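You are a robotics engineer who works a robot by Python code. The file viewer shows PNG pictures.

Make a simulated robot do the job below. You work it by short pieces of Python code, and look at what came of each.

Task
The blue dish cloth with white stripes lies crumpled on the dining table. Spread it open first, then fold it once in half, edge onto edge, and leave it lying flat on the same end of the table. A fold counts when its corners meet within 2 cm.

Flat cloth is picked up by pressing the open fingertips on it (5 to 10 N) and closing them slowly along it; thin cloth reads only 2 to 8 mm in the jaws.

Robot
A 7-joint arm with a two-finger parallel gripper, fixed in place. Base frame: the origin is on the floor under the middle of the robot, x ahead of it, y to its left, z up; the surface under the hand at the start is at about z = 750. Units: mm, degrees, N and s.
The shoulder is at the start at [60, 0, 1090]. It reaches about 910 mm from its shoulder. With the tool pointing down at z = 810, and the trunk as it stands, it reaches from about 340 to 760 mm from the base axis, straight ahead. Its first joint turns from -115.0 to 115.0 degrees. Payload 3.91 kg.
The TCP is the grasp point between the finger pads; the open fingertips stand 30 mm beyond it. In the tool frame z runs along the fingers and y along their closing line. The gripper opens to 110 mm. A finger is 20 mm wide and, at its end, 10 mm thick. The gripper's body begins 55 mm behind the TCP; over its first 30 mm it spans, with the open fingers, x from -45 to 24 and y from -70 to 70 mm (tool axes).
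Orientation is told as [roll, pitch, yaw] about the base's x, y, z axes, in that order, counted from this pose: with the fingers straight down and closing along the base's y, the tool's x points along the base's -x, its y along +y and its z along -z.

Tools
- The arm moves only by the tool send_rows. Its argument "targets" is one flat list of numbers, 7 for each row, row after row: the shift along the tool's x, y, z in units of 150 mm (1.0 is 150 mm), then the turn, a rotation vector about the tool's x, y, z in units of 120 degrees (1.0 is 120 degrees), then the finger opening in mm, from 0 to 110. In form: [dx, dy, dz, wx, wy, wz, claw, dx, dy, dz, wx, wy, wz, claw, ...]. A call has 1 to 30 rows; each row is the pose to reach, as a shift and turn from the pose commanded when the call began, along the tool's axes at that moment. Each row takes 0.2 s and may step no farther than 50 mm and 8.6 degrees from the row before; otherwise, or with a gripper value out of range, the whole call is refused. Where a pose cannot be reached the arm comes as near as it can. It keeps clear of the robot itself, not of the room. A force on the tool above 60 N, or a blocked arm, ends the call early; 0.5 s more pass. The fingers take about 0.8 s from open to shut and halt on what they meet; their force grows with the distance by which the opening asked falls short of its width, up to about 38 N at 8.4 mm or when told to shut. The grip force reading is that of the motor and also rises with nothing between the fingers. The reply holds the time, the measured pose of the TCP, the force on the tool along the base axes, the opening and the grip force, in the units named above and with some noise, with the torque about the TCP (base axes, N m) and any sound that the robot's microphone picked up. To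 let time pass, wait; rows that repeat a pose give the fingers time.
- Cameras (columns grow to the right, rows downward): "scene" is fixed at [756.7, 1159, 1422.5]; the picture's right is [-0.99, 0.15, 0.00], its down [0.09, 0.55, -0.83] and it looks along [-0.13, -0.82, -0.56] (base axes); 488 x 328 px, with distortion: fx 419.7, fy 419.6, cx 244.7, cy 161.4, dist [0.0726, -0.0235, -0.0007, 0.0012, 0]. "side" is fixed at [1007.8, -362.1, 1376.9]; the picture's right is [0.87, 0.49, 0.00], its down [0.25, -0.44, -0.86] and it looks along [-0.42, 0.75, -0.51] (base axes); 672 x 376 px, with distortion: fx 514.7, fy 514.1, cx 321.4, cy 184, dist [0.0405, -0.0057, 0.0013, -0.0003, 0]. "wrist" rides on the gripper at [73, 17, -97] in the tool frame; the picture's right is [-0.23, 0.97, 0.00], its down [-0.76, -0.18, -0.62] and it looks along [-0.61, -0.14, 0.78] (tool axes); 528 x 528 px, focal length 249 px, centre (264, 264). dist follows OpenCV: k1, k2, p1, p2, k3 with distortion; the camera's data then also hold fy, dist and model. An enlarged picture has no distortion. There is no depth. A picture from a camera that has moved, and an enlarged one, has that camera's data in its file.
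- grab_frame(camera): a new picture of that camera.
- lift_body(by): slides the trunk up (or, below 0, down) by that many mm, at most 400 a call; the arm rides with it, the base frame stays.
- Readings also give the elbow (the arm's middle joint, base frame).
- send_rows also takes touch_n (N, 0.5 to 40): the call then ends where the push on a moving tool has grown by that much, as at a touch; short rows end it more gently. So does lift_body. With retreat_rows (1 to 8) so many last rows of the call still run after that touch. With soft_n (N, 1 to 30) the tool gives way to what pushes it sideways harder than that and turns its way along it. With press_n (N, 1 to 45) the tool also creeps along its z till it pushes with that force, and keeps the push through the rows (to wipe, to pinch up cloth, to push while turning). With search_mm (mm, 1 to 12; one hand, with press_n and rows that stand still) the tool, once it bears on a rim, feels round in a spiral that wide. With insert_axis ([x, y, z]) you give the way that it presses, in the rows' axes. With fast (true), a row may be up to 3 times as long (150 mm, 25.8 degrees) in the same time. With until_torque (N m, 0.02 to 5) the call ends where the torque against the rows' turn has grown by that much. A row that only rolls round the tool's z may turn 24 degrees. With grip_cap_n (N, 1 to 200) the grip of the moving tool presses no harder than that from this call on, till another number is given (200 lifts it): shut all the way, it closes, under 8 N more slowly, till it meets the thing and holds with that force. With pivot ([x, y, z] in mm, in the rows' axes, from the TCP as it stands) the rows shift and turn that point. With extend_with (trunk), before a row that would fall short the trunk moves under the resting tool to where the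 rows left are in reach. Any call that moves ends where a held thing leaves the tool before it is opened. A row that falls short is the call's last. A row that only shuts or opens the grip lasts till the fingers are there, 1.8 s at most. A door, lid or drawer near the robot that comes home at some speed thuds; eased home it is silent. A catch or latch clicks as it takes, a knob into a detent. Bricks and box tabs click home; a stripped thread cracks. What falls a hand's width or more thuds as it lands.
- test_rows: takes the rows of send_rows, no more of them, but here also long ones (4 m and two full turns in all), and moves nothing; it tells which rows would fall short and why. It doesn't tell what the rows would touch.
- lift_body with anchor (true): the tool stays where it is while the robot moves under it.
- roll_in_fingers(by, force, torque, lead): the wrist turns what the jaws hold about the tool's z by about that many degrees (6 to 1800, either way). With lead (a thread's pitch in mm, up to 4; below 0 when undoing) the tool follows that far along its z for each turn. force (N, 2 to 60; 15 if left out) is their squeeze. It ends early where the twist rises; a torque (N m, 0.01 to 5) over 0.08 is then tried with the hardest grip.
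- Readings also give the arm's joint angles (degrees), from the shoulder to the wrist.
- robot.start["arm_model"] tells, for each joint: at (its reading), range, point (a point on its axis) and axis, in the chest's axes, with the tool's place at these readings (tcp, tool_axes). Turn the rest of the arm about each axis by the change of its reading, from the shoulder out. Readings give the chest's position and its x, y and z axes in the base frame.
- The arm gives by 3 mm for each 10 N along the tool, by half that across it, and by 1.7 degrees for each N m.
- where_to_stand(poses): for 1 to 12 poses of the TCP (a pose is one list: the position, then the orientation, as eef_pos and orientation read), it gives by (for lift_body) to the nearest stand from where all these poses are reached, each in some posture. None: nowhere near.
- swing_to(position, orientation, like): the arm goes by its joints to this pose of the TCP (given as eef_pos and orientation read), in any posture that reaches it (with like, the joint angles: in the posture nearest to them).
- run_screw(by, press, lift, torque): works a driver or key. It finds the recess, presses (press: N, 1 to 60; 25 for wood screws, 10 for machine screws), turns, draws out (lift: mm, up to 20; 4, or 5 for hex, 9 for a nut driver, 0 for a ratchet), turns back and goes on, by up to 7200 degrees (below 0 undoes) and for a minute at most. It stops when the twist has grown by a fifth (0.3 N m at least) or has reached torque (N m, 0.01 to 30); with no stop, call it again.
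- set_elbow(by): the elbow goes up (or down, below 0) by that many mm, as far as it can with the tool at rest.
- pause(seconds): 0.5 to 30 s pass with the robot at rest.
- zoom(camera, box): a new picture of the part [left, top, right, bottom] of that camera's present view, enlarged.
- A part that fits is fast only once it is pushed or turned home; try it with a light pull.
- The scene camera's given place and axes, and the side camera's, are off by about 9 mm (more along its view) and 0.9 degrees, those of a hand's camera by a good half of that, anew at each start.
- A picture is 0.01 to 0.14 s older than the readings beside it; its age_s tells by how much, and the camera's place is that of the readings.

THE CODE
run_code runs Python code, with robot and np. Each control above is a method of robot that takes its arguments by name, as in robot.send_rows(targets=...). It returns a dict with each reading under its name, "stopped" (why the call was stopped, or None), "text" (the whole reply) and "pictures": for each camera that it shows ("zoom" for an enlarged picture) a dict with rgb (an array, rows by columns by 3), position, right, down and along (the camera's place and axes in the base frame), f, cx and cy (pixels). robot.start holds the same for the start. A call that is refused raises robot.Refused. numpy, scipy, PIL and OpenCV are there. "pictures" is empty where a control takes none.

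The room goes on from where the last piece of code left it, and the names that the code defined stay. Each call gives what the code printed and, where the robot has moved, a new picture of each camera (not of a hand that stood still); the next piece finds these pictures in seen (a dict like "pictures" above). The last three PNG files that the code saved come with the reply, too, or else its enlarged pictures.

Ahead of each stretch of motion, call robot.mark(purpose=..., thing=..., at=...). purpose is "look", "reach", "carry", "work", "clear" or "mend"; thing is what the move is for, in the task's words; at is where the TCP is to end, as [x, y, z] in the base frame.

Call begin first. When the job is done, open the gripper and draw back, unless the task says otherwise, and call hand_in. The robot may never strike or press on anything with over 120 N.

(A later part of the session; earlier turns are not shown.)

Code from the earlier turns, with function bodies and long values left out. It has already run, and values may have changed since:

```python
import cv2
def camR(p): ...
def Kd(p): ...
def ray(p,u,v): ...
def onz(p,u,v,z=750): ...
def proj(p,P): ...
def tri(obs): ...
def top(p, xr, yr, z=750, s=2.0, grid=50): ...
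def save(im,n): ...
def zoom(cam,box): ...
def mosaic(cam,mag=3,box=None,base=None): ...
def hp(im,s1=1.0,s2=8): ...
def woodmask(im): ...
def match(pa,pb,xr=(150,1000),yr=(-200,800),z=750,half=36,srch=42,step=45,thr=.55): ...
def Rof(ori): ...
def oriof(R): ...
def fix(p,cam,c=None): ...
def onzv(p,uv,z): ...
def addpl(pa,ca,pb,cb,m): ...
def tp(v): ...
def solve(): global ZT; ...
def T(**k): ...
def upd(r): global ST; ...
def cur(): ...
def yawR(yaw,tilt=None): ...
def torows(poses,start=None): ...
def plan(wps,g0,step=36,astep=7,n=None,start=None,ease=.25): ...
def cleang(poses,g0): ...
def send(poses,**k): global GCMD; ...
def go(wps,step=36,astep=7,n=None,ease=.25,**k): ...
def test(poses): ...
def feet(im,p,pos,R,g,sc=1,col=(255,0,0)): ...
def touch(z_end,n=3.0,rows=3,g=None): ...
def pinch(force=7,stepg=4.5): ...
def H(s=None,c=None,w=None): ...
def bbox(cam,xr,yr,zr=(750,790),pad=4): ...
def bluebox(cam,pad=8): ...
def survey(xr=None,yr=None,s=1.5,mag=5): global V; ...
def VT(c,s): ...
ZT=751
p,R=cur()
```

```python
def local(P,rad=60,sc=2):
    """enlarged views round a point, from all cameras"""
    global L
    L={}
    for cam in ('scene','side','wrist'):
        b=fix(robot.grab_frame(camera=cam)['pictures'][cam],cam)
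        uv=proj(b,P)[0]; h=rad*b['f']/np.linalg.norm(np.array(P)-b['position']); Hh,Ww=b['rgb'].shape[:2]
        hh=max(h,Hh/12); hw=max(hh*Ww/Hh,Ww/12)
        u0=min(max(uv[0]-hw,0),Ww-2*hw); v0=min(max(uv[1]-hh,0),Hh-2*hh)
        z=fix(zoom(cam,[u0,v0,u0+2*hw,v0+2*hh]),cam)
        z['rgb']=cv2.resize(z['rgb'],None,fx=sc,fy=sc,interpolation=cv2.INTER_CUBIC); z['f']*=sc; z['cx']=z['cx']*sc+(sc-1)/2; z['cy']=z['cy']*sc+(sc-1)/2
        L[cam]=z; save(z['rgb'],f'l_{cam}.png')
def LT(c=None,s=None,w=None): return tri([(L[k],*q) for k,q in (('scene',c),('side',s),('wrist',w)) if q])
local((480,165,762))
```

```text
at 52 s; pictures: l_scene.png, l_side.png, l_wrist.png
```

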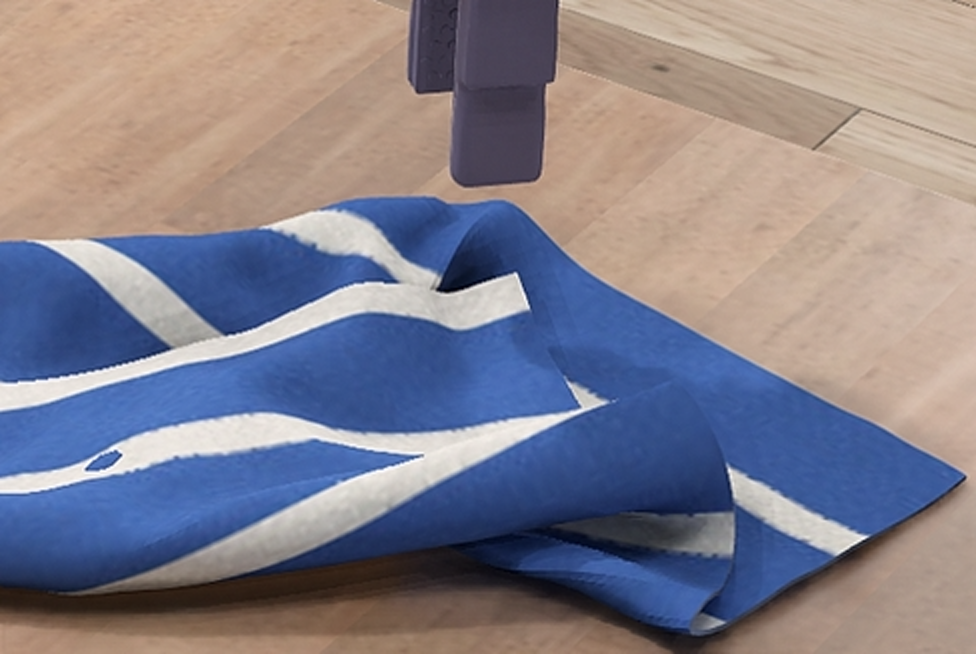

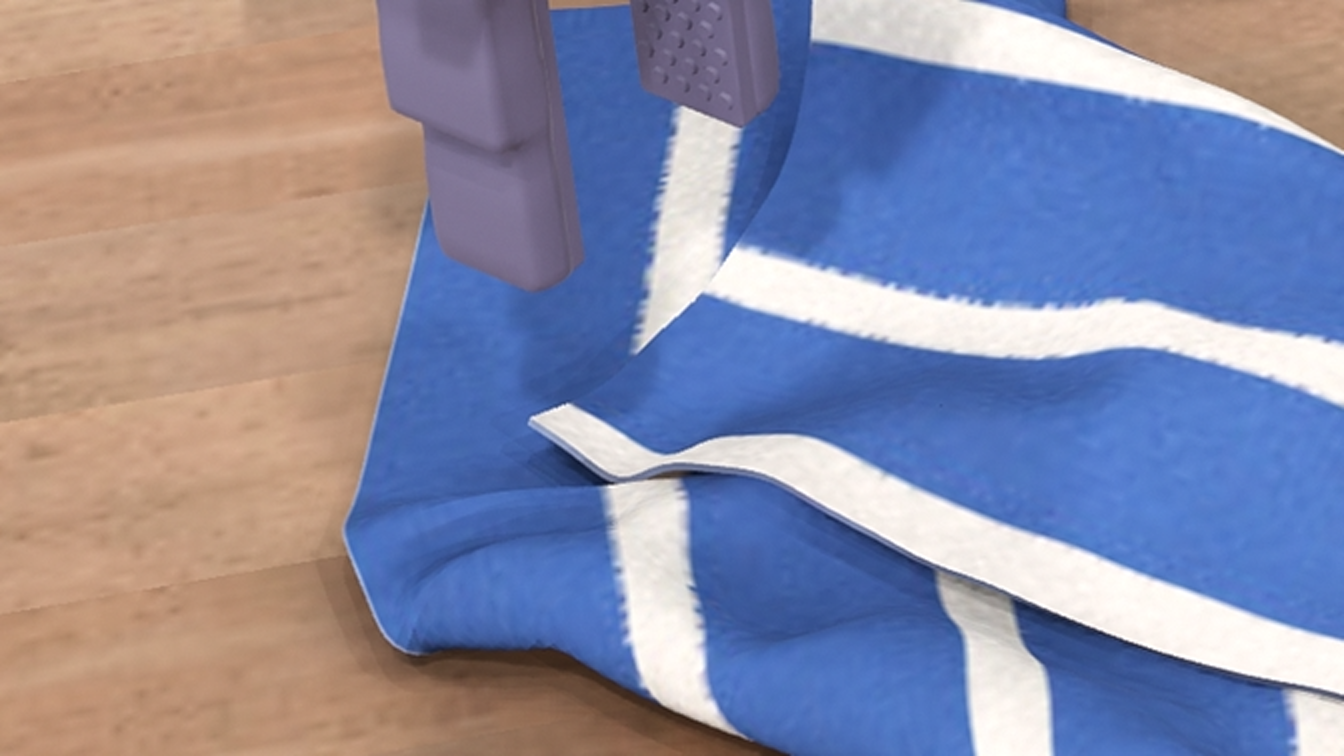

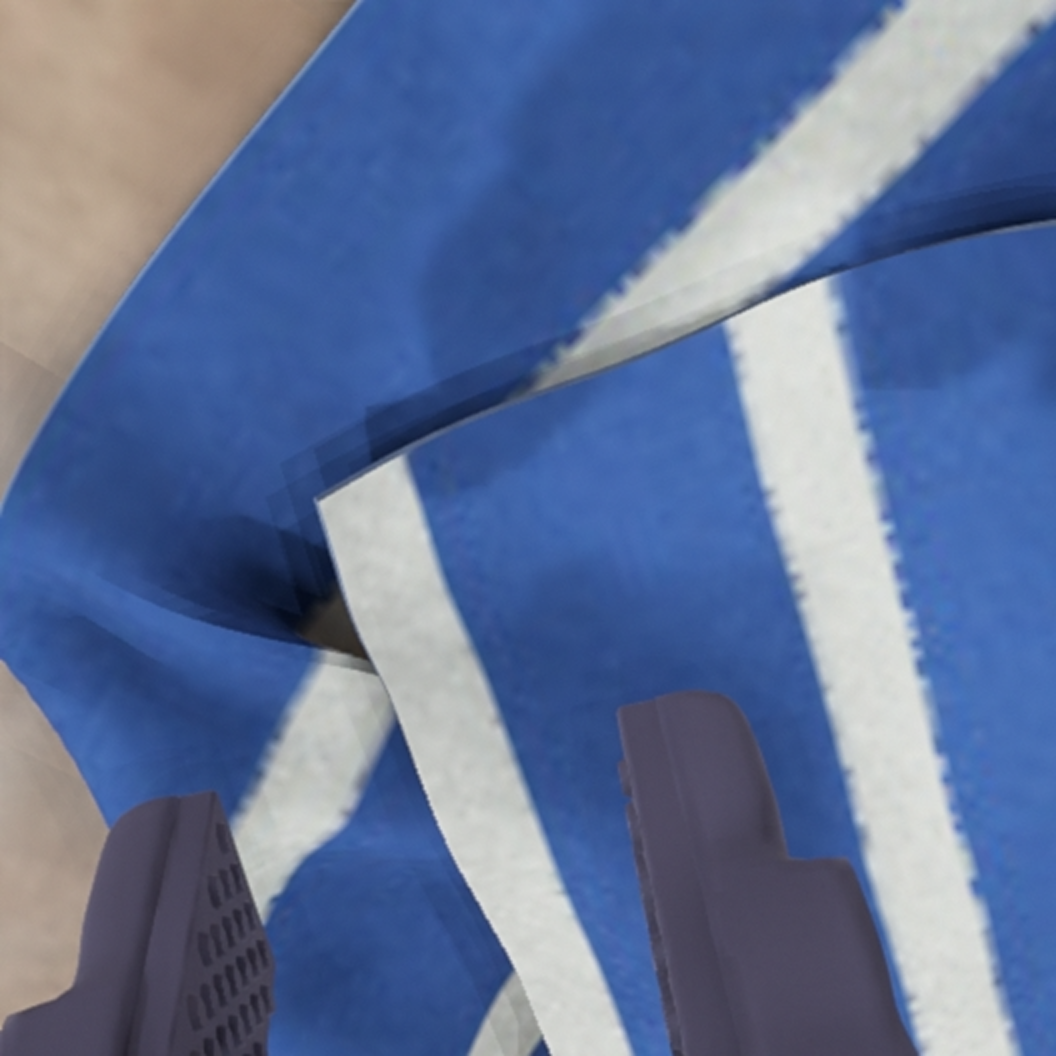

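```python
print('D',LT((517,273),(530,421),(316,500)))
print('D+10',LT((529,308),(568,404),(405,455)))
print('kink',LT((440,292),(612,481),(368,655)))
print('s5a',LT((580,407),(704,293),(722,320)))
print('s1/pleat',LT(None,(607,487),(320,652)))
print('pleat top',LT((497,201),(345,533),(0,520)))
print('hump',LT((360,282),(770,477),(470,890)))
def sweep(pa,pb,xr,yr,zs,s=2.5,win=7):
    best=None
    for z in zs:
        A=hp(top(pa,xr,yr,z,s,0),1.2,5); B=hp(top(pb,xr,yr,z,s,0),1.2,5)
        A=np.clip(A,-2.5,2.5); B=np.clip(B,-2.5,2.5)
        g=lambda x: cv2.GaussianBlur(x,(0,0),win)
        n=g(A*B)/np.sqrt(g(A*A)*g(B*B)+1e-6)
        if best is None: best=n; zz=np.full(n.shape,float(z))
        else: k=n>best; best[k]=n[k]; zz[k]=z
    return zz,best
xr,yr=(430,520),(100,200)
zs_,sc_=sweep(L['side'],L['wrist'],xr,yr,np.arange(748,772,.5),win=10)
np.set_printoptions(linewidth=200,precision=0)
print('y:',np.arange(195,100,-10))
for i in range(12,zs_.shape[0],25): print(round(xr[1]-i/2.5),' '.join(('%4.0f'%zs_[i,j] if sc_[i,j]>.4 else '   -') for j in range(12,zs_.shape[1],25)))
np.set_printoptions(precision=1)
save(np.hstack([top(L[k],xr,yr,756,5,10) for k in ('side','wrist','scene')]),'a.png')
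```

```text
D (array([470. , 144.5, 764.2]), [1.2, 0.4, 1.3])
D+10 (array([469. , 154.1, 759.9]), [1.0, 0.2, 1.0])
kink (array([488.6, 144.1, 761. ]), [1.5, 1.8, 2.1])
s5a (array([464.8, 189.8, 754.2]), [0.8, 0.5, 1.0])
s1/pleat (array([488.7, 139.7, 763.1]), [0.5, 0.5])
pleat top (array([465.2, 110.8, 764.6]), [1.6, 1.4, 0.8])
hump (array([513.6, 150.5, 770.5]), [4.2, 2.0, 4.4])
y: [195 185 175 165 155 145 135 125 115 105]
515  758    -    -  768  768  769  768  760    -    -
505  757  756    -  767  767  768  768  768    -  760
495  756  756    -    -    -    -  765  768  750  756
485  756  756  755    -  758  762  758  760  751    -
475  756  756  756  756  760  764    -  768  768    -
465  756  755  756    -    -  764    -    -    -  761
455  754  752  753  753  766  753  754  757    -    -
445  754  753  753  753  754  754  752  752    -    -
435    -    -  753  754  754  752  752  752    -    -
at 52 s; pictures: a.png
```

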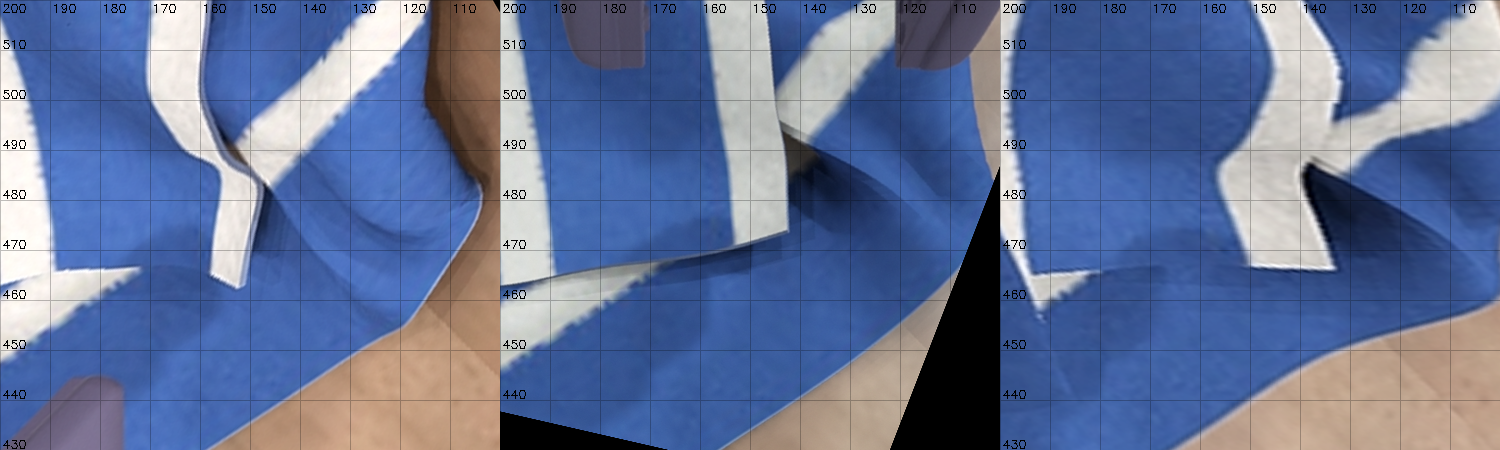

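```python
def tcp_for(tip,R): return np.array(tip,float)-30*R[:,2]
Rd=yawR(-45,3*np.array([-.707,.707,0]))
G=tcp_for((471.8,151.6,756),Rd)
robot.mark(purpose='reach',thing='dish cloth, corner of the top flap',at=G.tolist())
go([(G+[2,0,32],yawR(-36),27),(G+[0,0,11],Rd,27)],step=22)
r=touch(G[2]-1.5,n=1.5)
local((474,154,760),rad=45)
```

```text
t 54.5 pos [471.9, 154.0, 798.3] ori [-3.3, 0.0, -44.8] F [-0.1, -0.5, -0.3] open 26.9 grip 0.1 stop None
t 56.0 pos [472.7, 150.6, 782.0] ori [-3.2, 0.2, -44.8] F [0.0, -0.6, 1.3] open 26.9 grip 0.0 stop stopped in row 3: the force on the tool changed by as much as was asked; the commanded pose now lies on the row's line, as far along as the tool got
at 56 s; pictures: scene, wrist, side, l_scene.png, l_side.png, l_wrist.png
```

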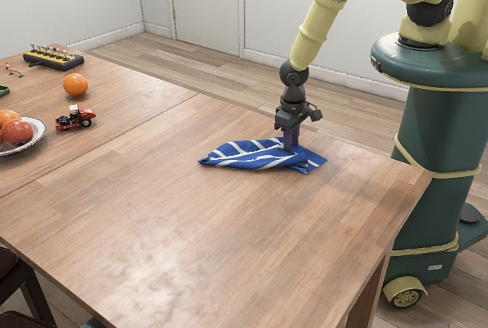

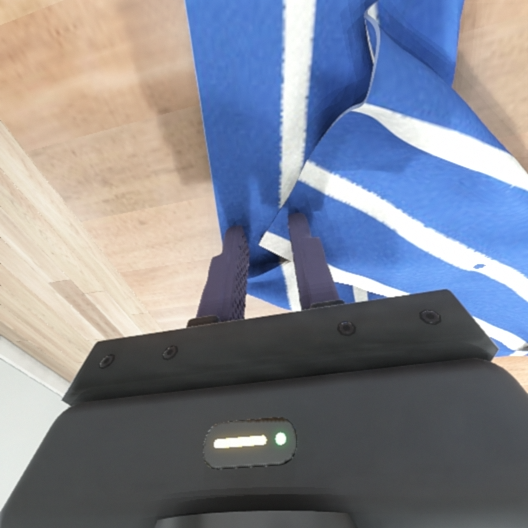

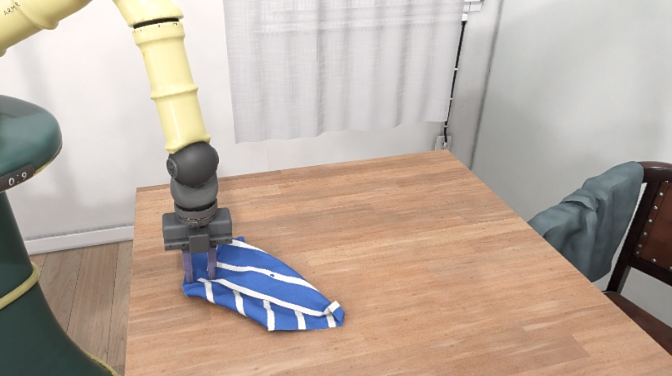

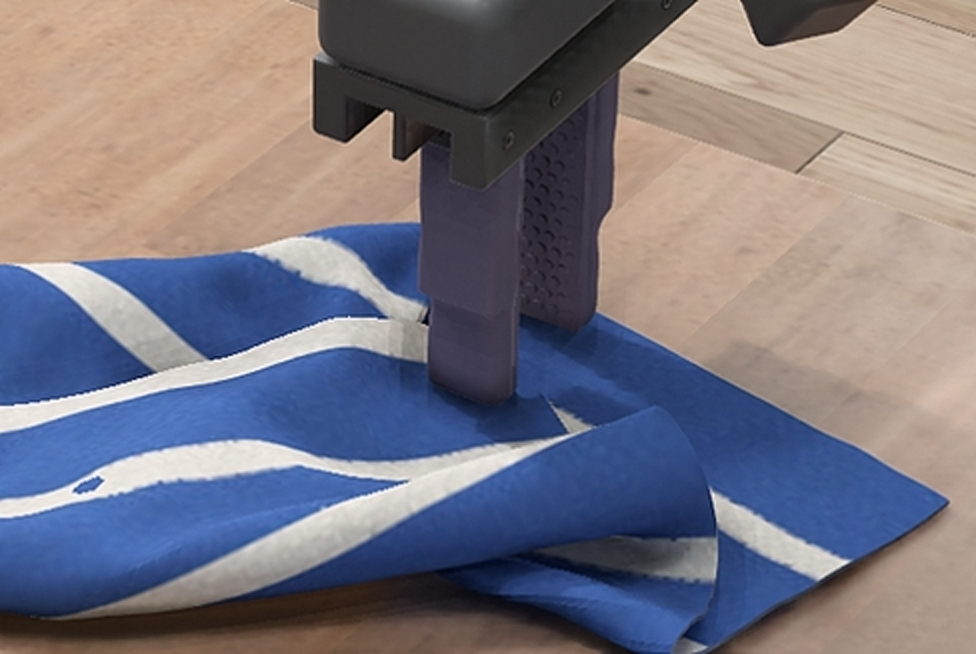

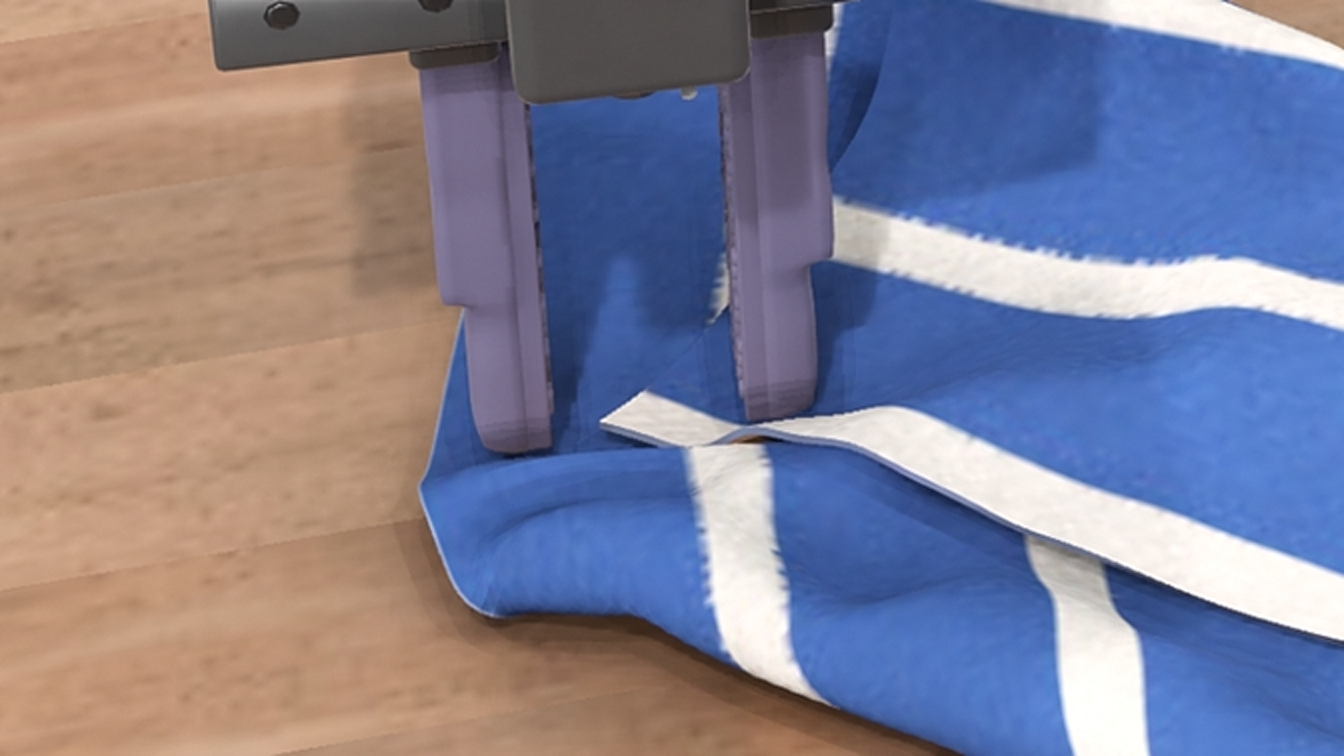

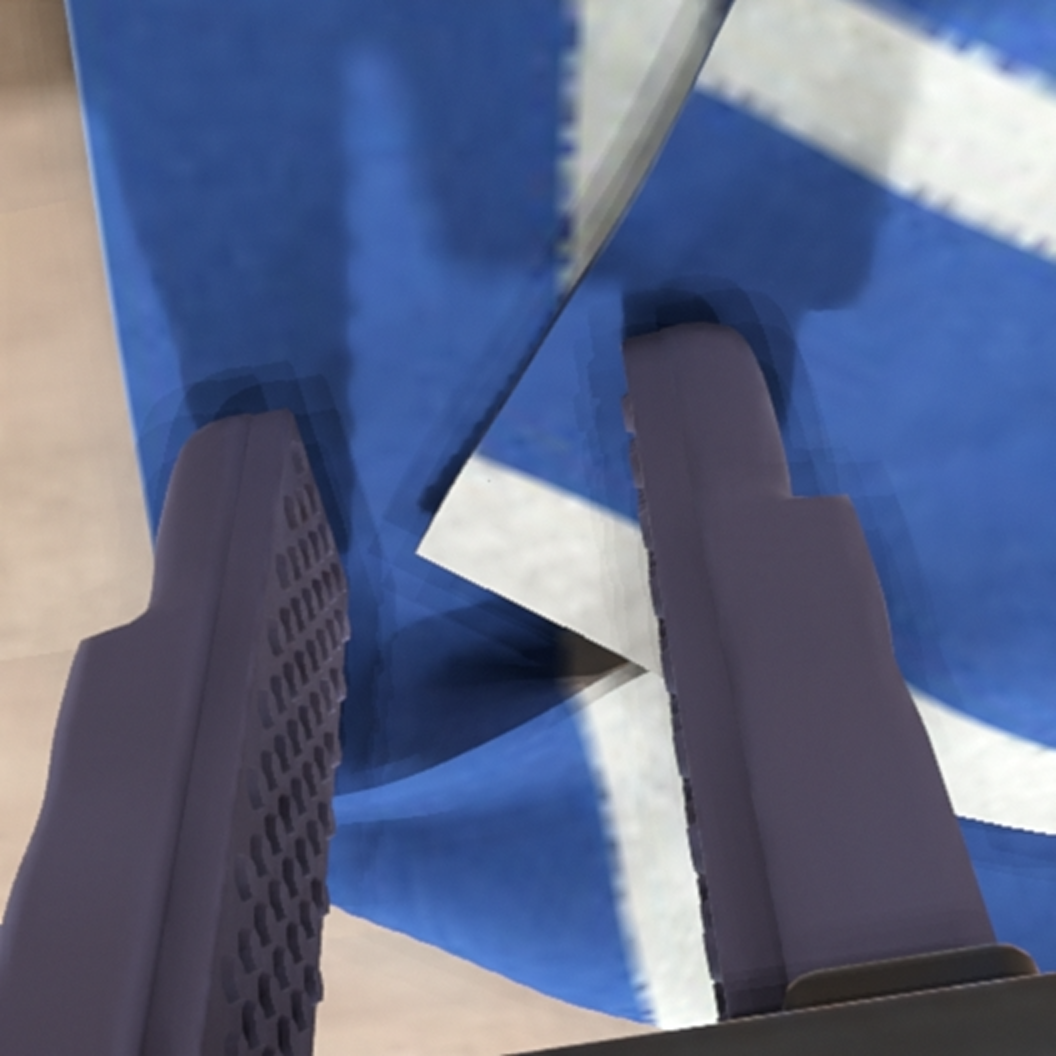

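```python
print('D',LT(None,(601,425),(416,553)))
print('D+10',LT(None,(643,391),(476,456)))
print('outer tip near',LT((570,330),None,(290,410)),' far',LT(None,(552,448),(349,603)))
print('inner tip near',LT((516,392),None,(624,342)))
p,R=cur()
for v in ((10,-13.5,30),(-10,-13.5,30),(10,13.5,30),(-10,13.5,30)): print(v,p+R@np.array(v),proj(L['side'],p+R@np.array(v)),proj(L['wrist'],p+R@np.array(v)))
```

```text
D (array([468.3, 143.8, 755.7]), [0.1, 0.1])
D+10 (array([467.6, 154.2, 754.2]), [0.4, 0.4])
outer tip near (array([452.1, 150.1, 755.4]), [0.1, 0.1])  far (array([466. , 135.9, 756.2]), [0.2, 0.2])
inner tip near (array([471.4, 170.9, 753.6]), [0.9, 0.9])
(10, -13.5, 30) [454.9 147.  752.8] [[549.1 396.9]] [[303.9 437.2]]
(-10, -13.5, 30) [469.  132.9 752.8] [[558.  484.9]] [[362.4 618.2]]
(10, 13.5, 30) [473.8 166.1 751.3] [[732.6 373.5]] [[610.7 374.9]]
(-10, 13.5, 30) [488.  152.  751.3] [[744.8 460.4]] [[647.7 564.6]]
at 56 s; pictures: none, as the robot has not moved
```

```python
p,R=cur()
E0=p+R@np.array([0,-13.5,30.])
ax=np.array([-.707,.707,0]); din=np.array([.707,.707,0])
def shovel(E,lean,g,yaw=-45):
    a=np.array([-np.cos(np.radians(yaw)),-np.sin(np.radians(yaw)),0])
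    R=yawR(yaw,-lean*a); return (np.array(E)-R@np.array([0,-g/2,30.]),R,g)
ps=[shovel(E0+[0,0,dz],l,27) for l,dz in ((1,.6),(8,1),(15,1.4),(21,1.8),(25,2))]
r=send(ps)
local((474,154,760),rad=45)
```

```text
t 57.8 pos [460.7, 142.1, 790.1] ori [24.8, -0.6, -45.2] F [0.2, 0.3, -1.3] open 26.9 grip 0.1 stop None
at 58 s; pictures: scene, wrist, side, l_scene.png, l_side.png, l_wrist.png
```

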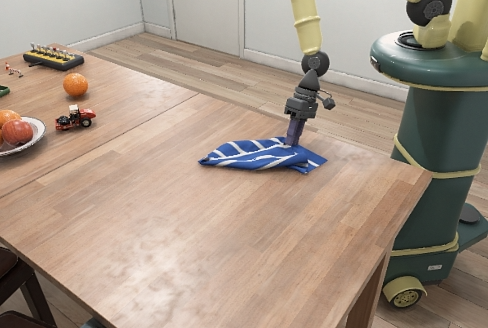

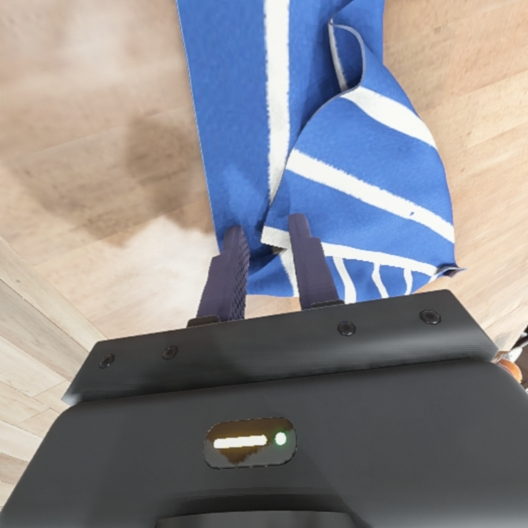

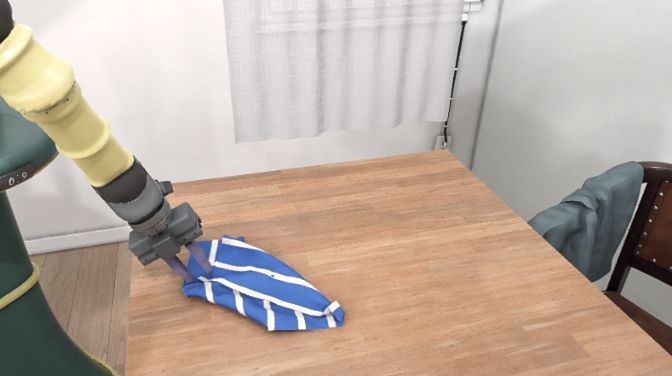

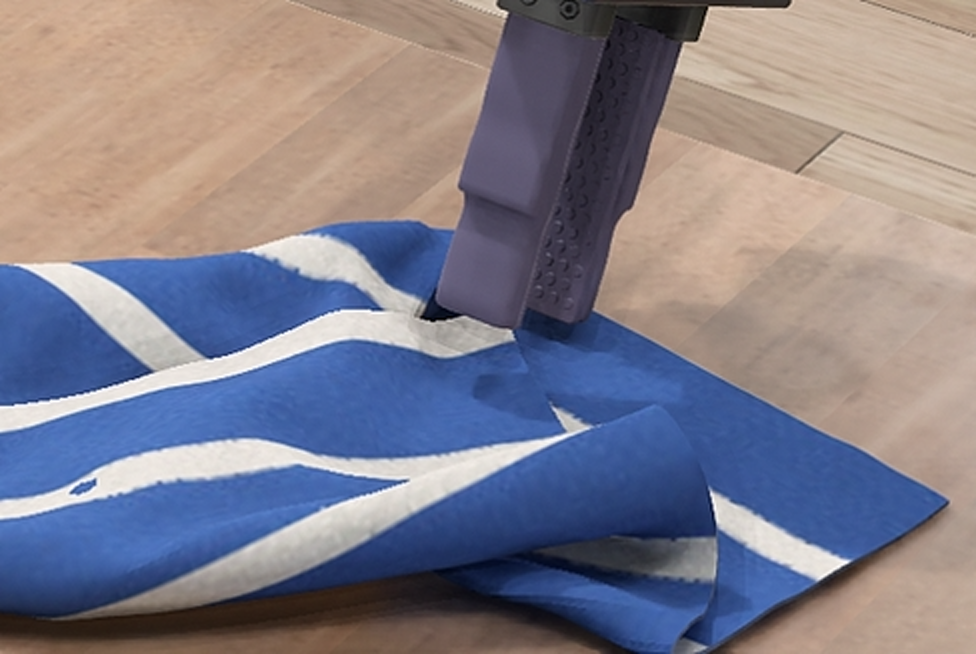

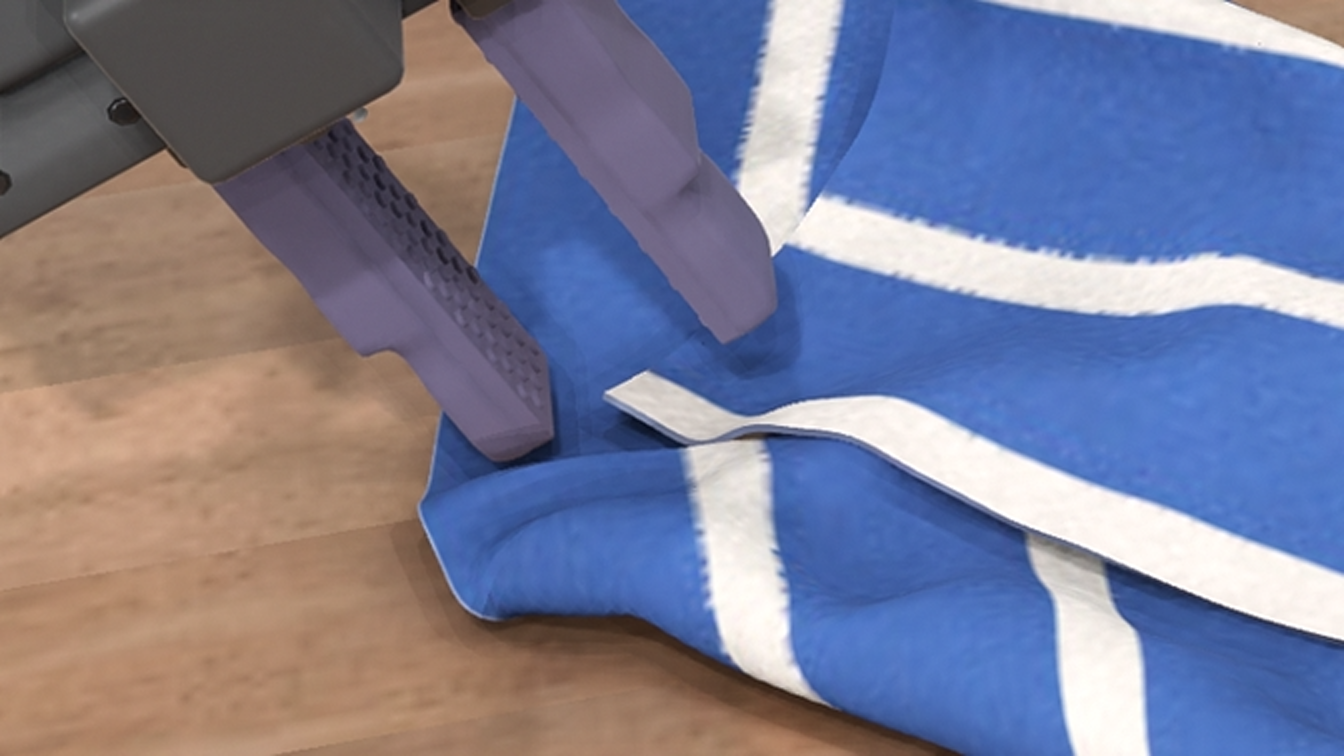

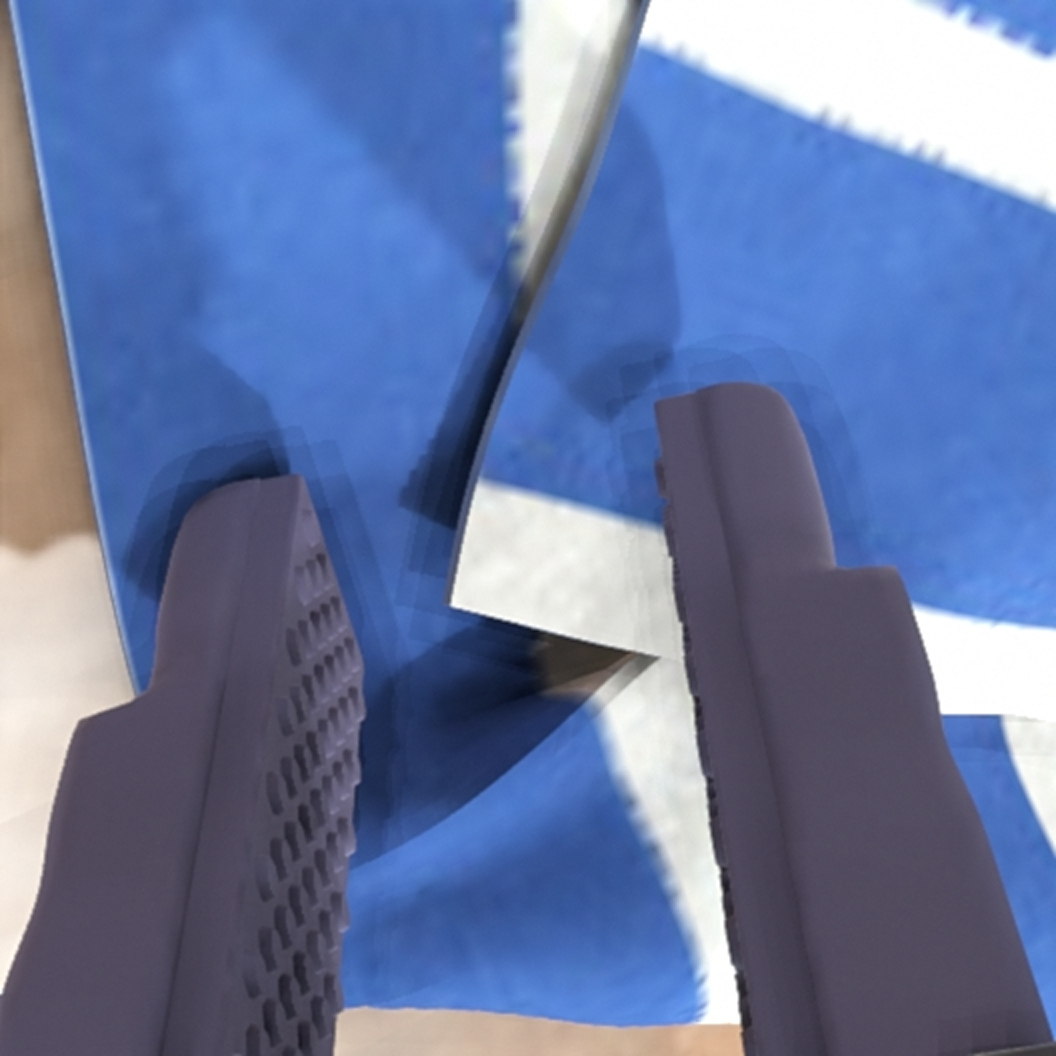

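```python
print('D',LT(None,(604,395),(450,606)))
print('D+10',LT(None,(647,371),(481,479)))
print('outer tip near',LT((585,318),None,(302,475)),' far',LT(None,(553,438),(363,668)))
print('inner tip near',LT((522,326),None,(655,402)))
p,R=cur(); print(p+R@np.array([0,-13.5,30.]))
```

```text
D (array([469.4, 145.2, 761.4]), [0.8, 0.8])
D+10 (array([468.3, 155.4, 758. ]), [0.9, 0.9])
outer tip near (array([450.6, 152.5, 761.4]), [1.4, 1.4])  far (array([466.6, 136.6, 758.3]), [0.8, 0.8])
inner tip near (array([470.4, 169.7, 771.3]), [0.6, 0.6])
[461.2 142.1 757.2]
at 58 s; pictures: none, as the robot has not moved
```

```python
p,R=cur()
def slide(adv,dz,g): return (p+din*adv+[0,0,dz]+R@np.array([0,(g-27)/2,0]),R,g)
ps=[slide(0,-2.5,27),slide(3,-2.7,27),slide(8,-2.7,27),slide(13,-2.7,23),slide(17,-2.6,18),slide(20,-2.4,13),slide(22,-2.2,8),slide(23,-2,4),slide(23,-2,0),slide(23,-2,0)]
r=send(ps)
local((478,158,760),rad=45)
```

```text
t 60.5 pos [469.0, 149.7, 783.1] ori [25.2, -0.4, -45.3] F [1.1, 1.2, 6.9] open 2.8 grip 10.4 stop None
at 60 s; pictures: scene, wrist, side, l_scene.png, l_side.png, l_wrist.png
```

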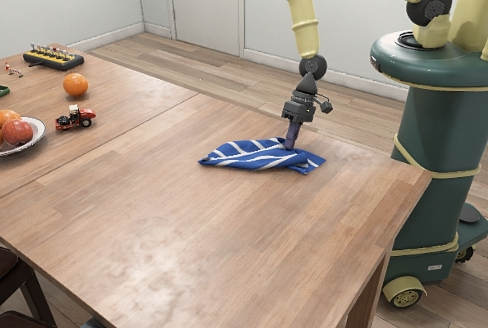

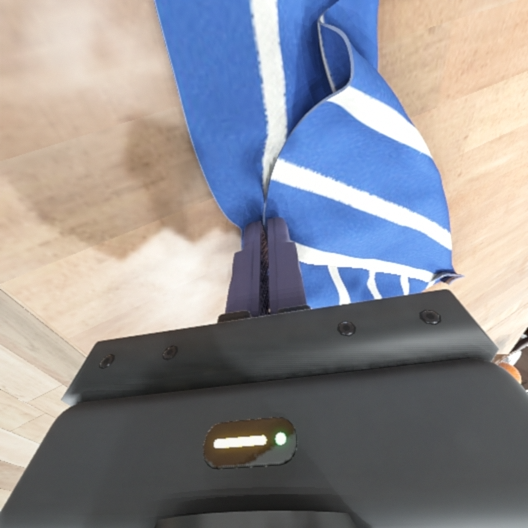

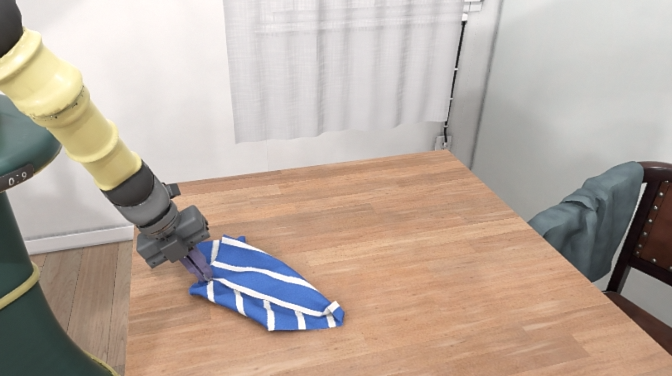

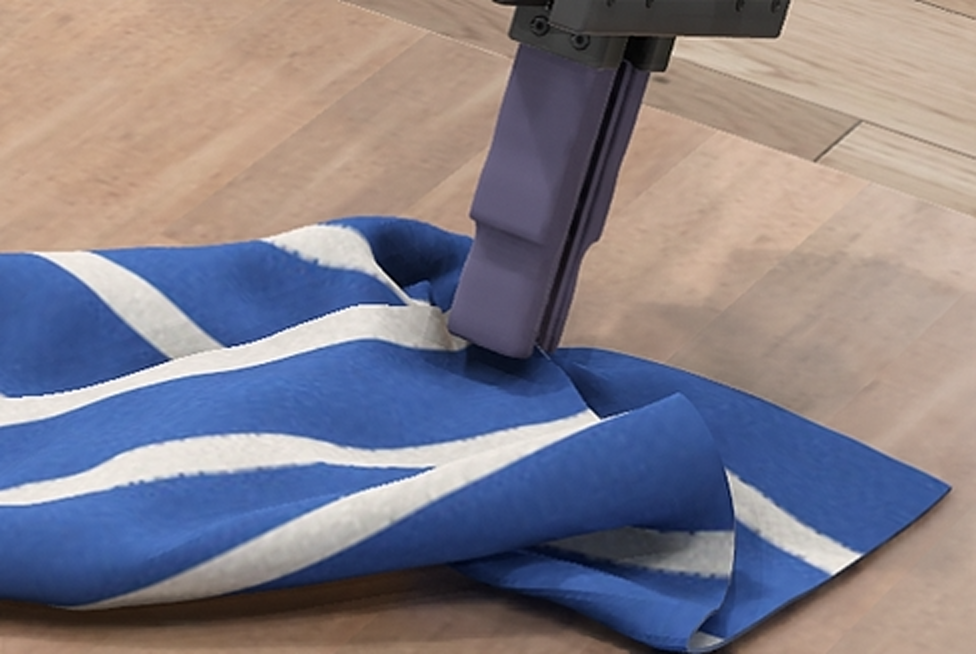

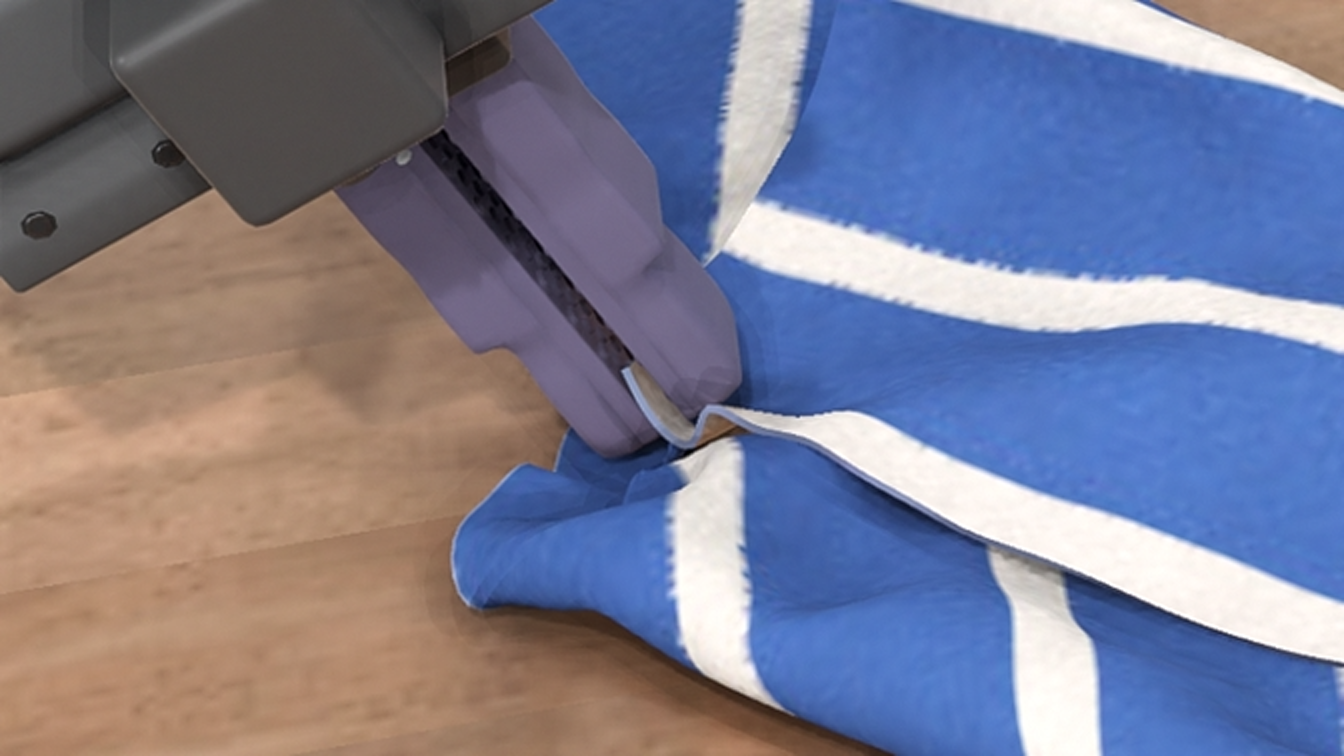

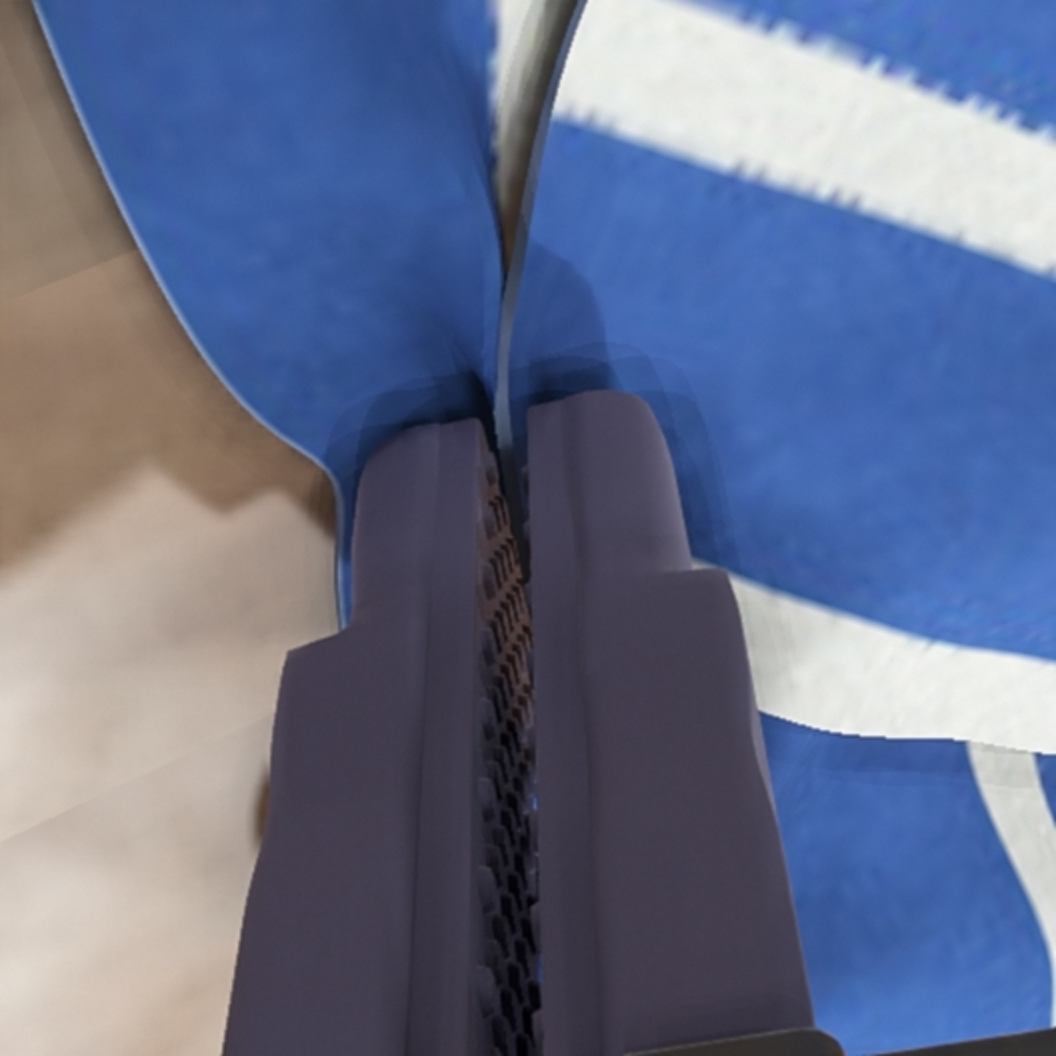

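```python
p,R=cur()
robot.mark(purpose='work',thing='dish cloth: turn the top flap open',at=[490,185,850])
R1=yawR(-35,-17*np.array([-np.cos(np.radians(-35)),-np.sin(np.radians(-35)),0]))
r=go([(p+[1,2,20],R,0),((484,180,850),R1,0)],step=20)
local((490,170,790),rad=90)
```

```text
t 62.2 pos [484.1, 177.9, 847.8] ori [16.8, 0.2, -35.0] F [-0.2, 0.5, -0.5] open 2.3 grip 9.9 stop None
at 62 s; pictures: scene, wrist, side, l_scene.png, l_side.png, l_wrist.png
```

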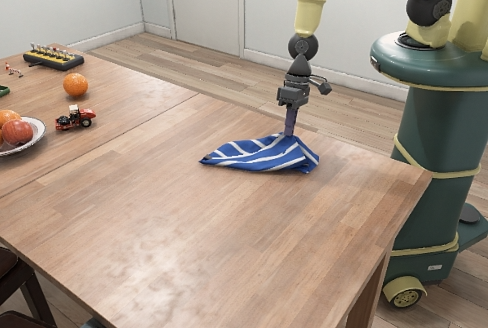

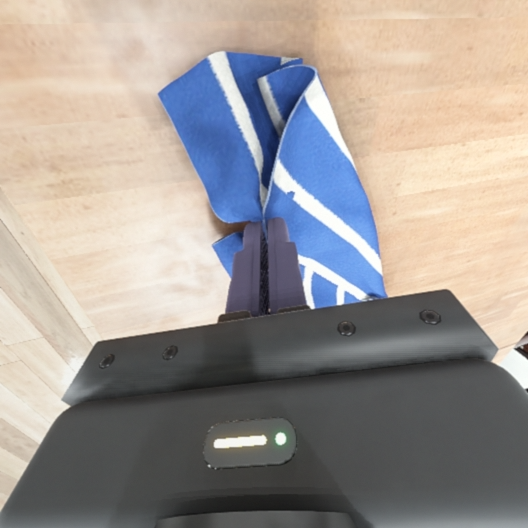

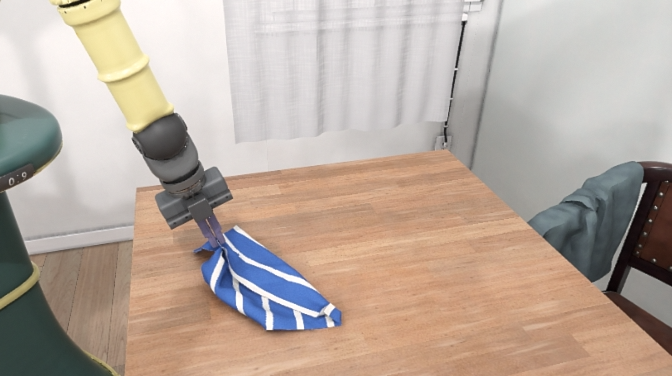

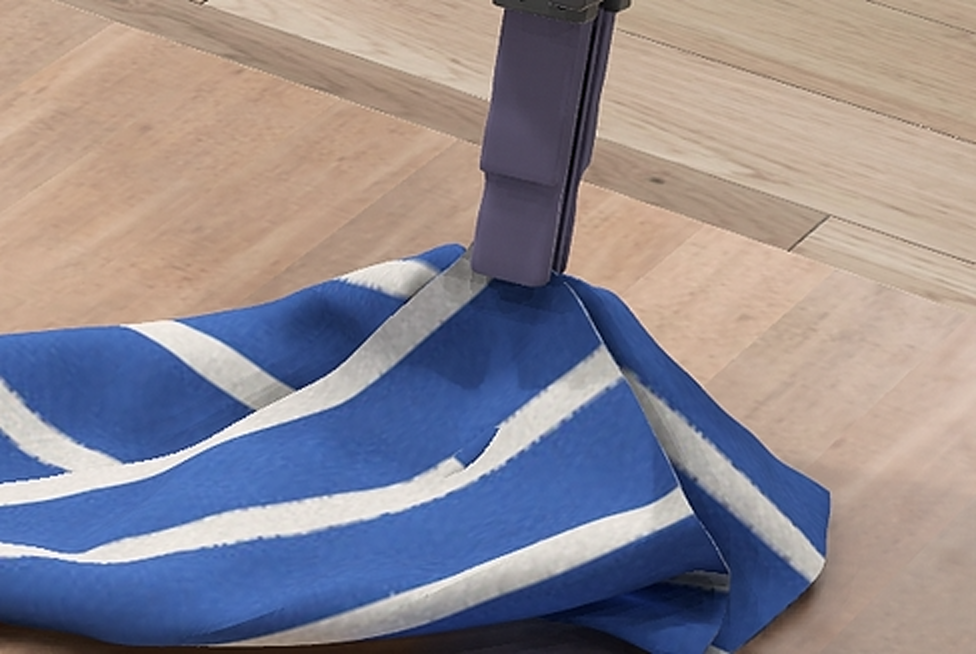

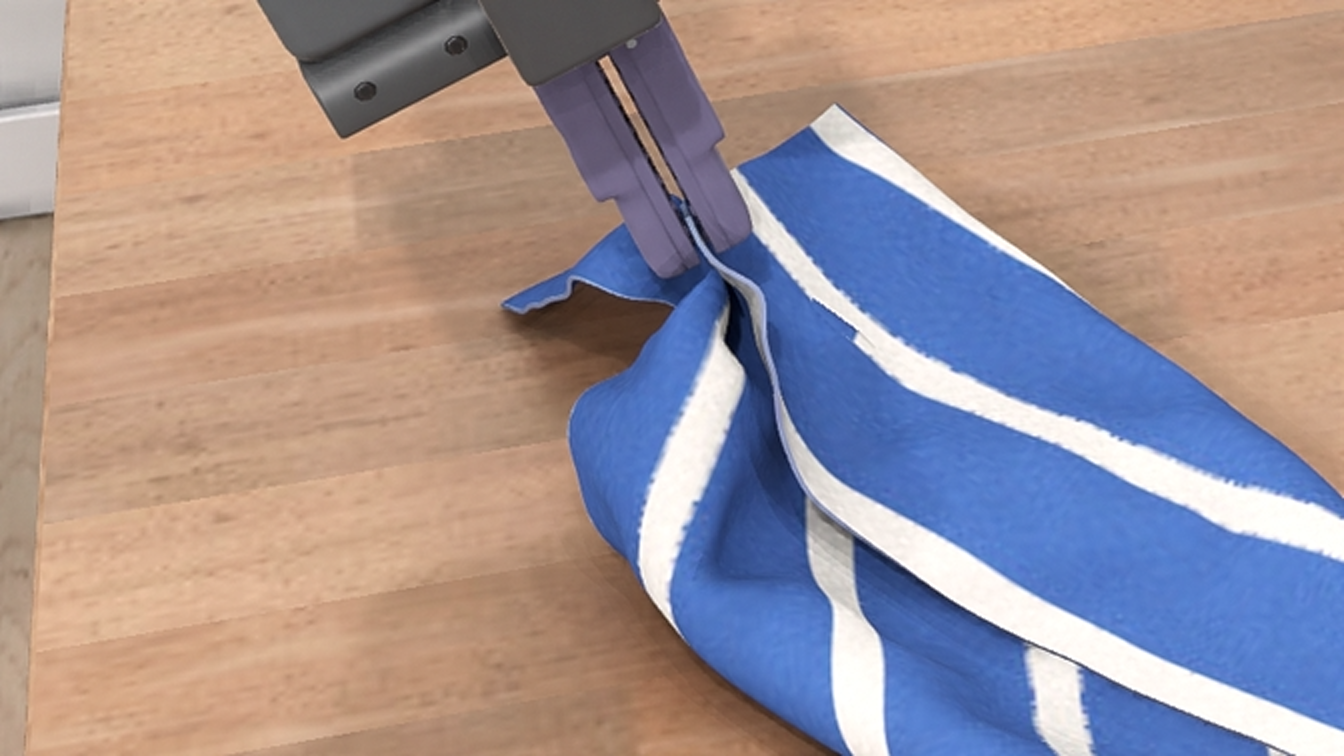

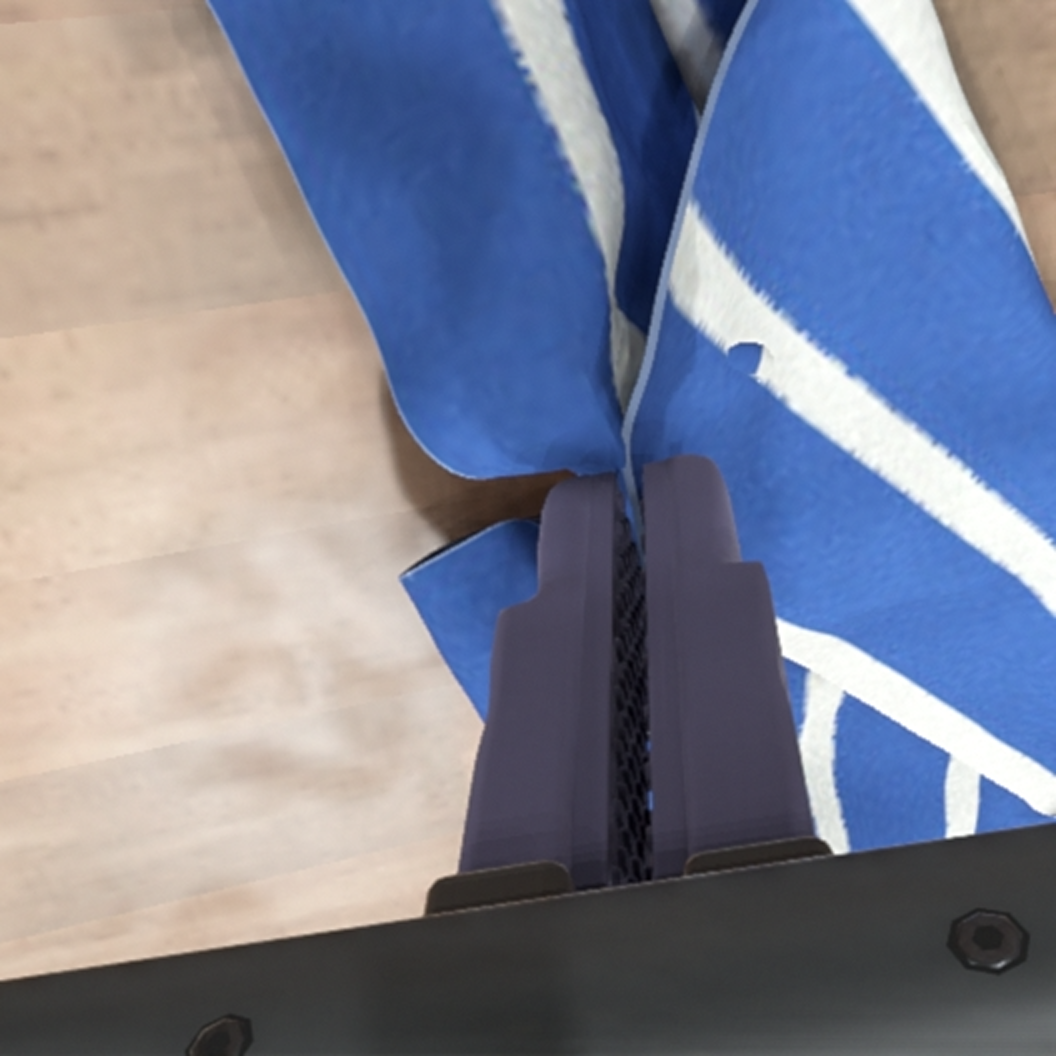

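```python
pz,Rz,_=shovel((459,137,762),35,2.4)
robot.mark(purpose='mend',thing='dish cloth: drop the lower layer caught with the corner',at=pz.tolist())
ps=plan([(pz+[6,8,20],shovel((0,0,0),31,0,-43)[1],0),(pz,Rz,0)],0,step=18)
ps+=[(pz,Rz,0)]+[(pz+Rz@np.array([0,(g-2.4)/2,0]),Rz,g) for g in (6,11,17,20,20)]
test(ps)
r=send(ps)
local((468,146,762),rad=50)
```

```text
every row is in reach
t 65.4 pos [450.9, 133.0, 792.3] ori [35.2, 0.1, -44.8] F [0.1, 0.4, 0.2] open 19.5 grip 0.1 stop None
at 65 s; pictures: scene, wrist, side, l_scene.png, l_side.png, l_wrist.png
```

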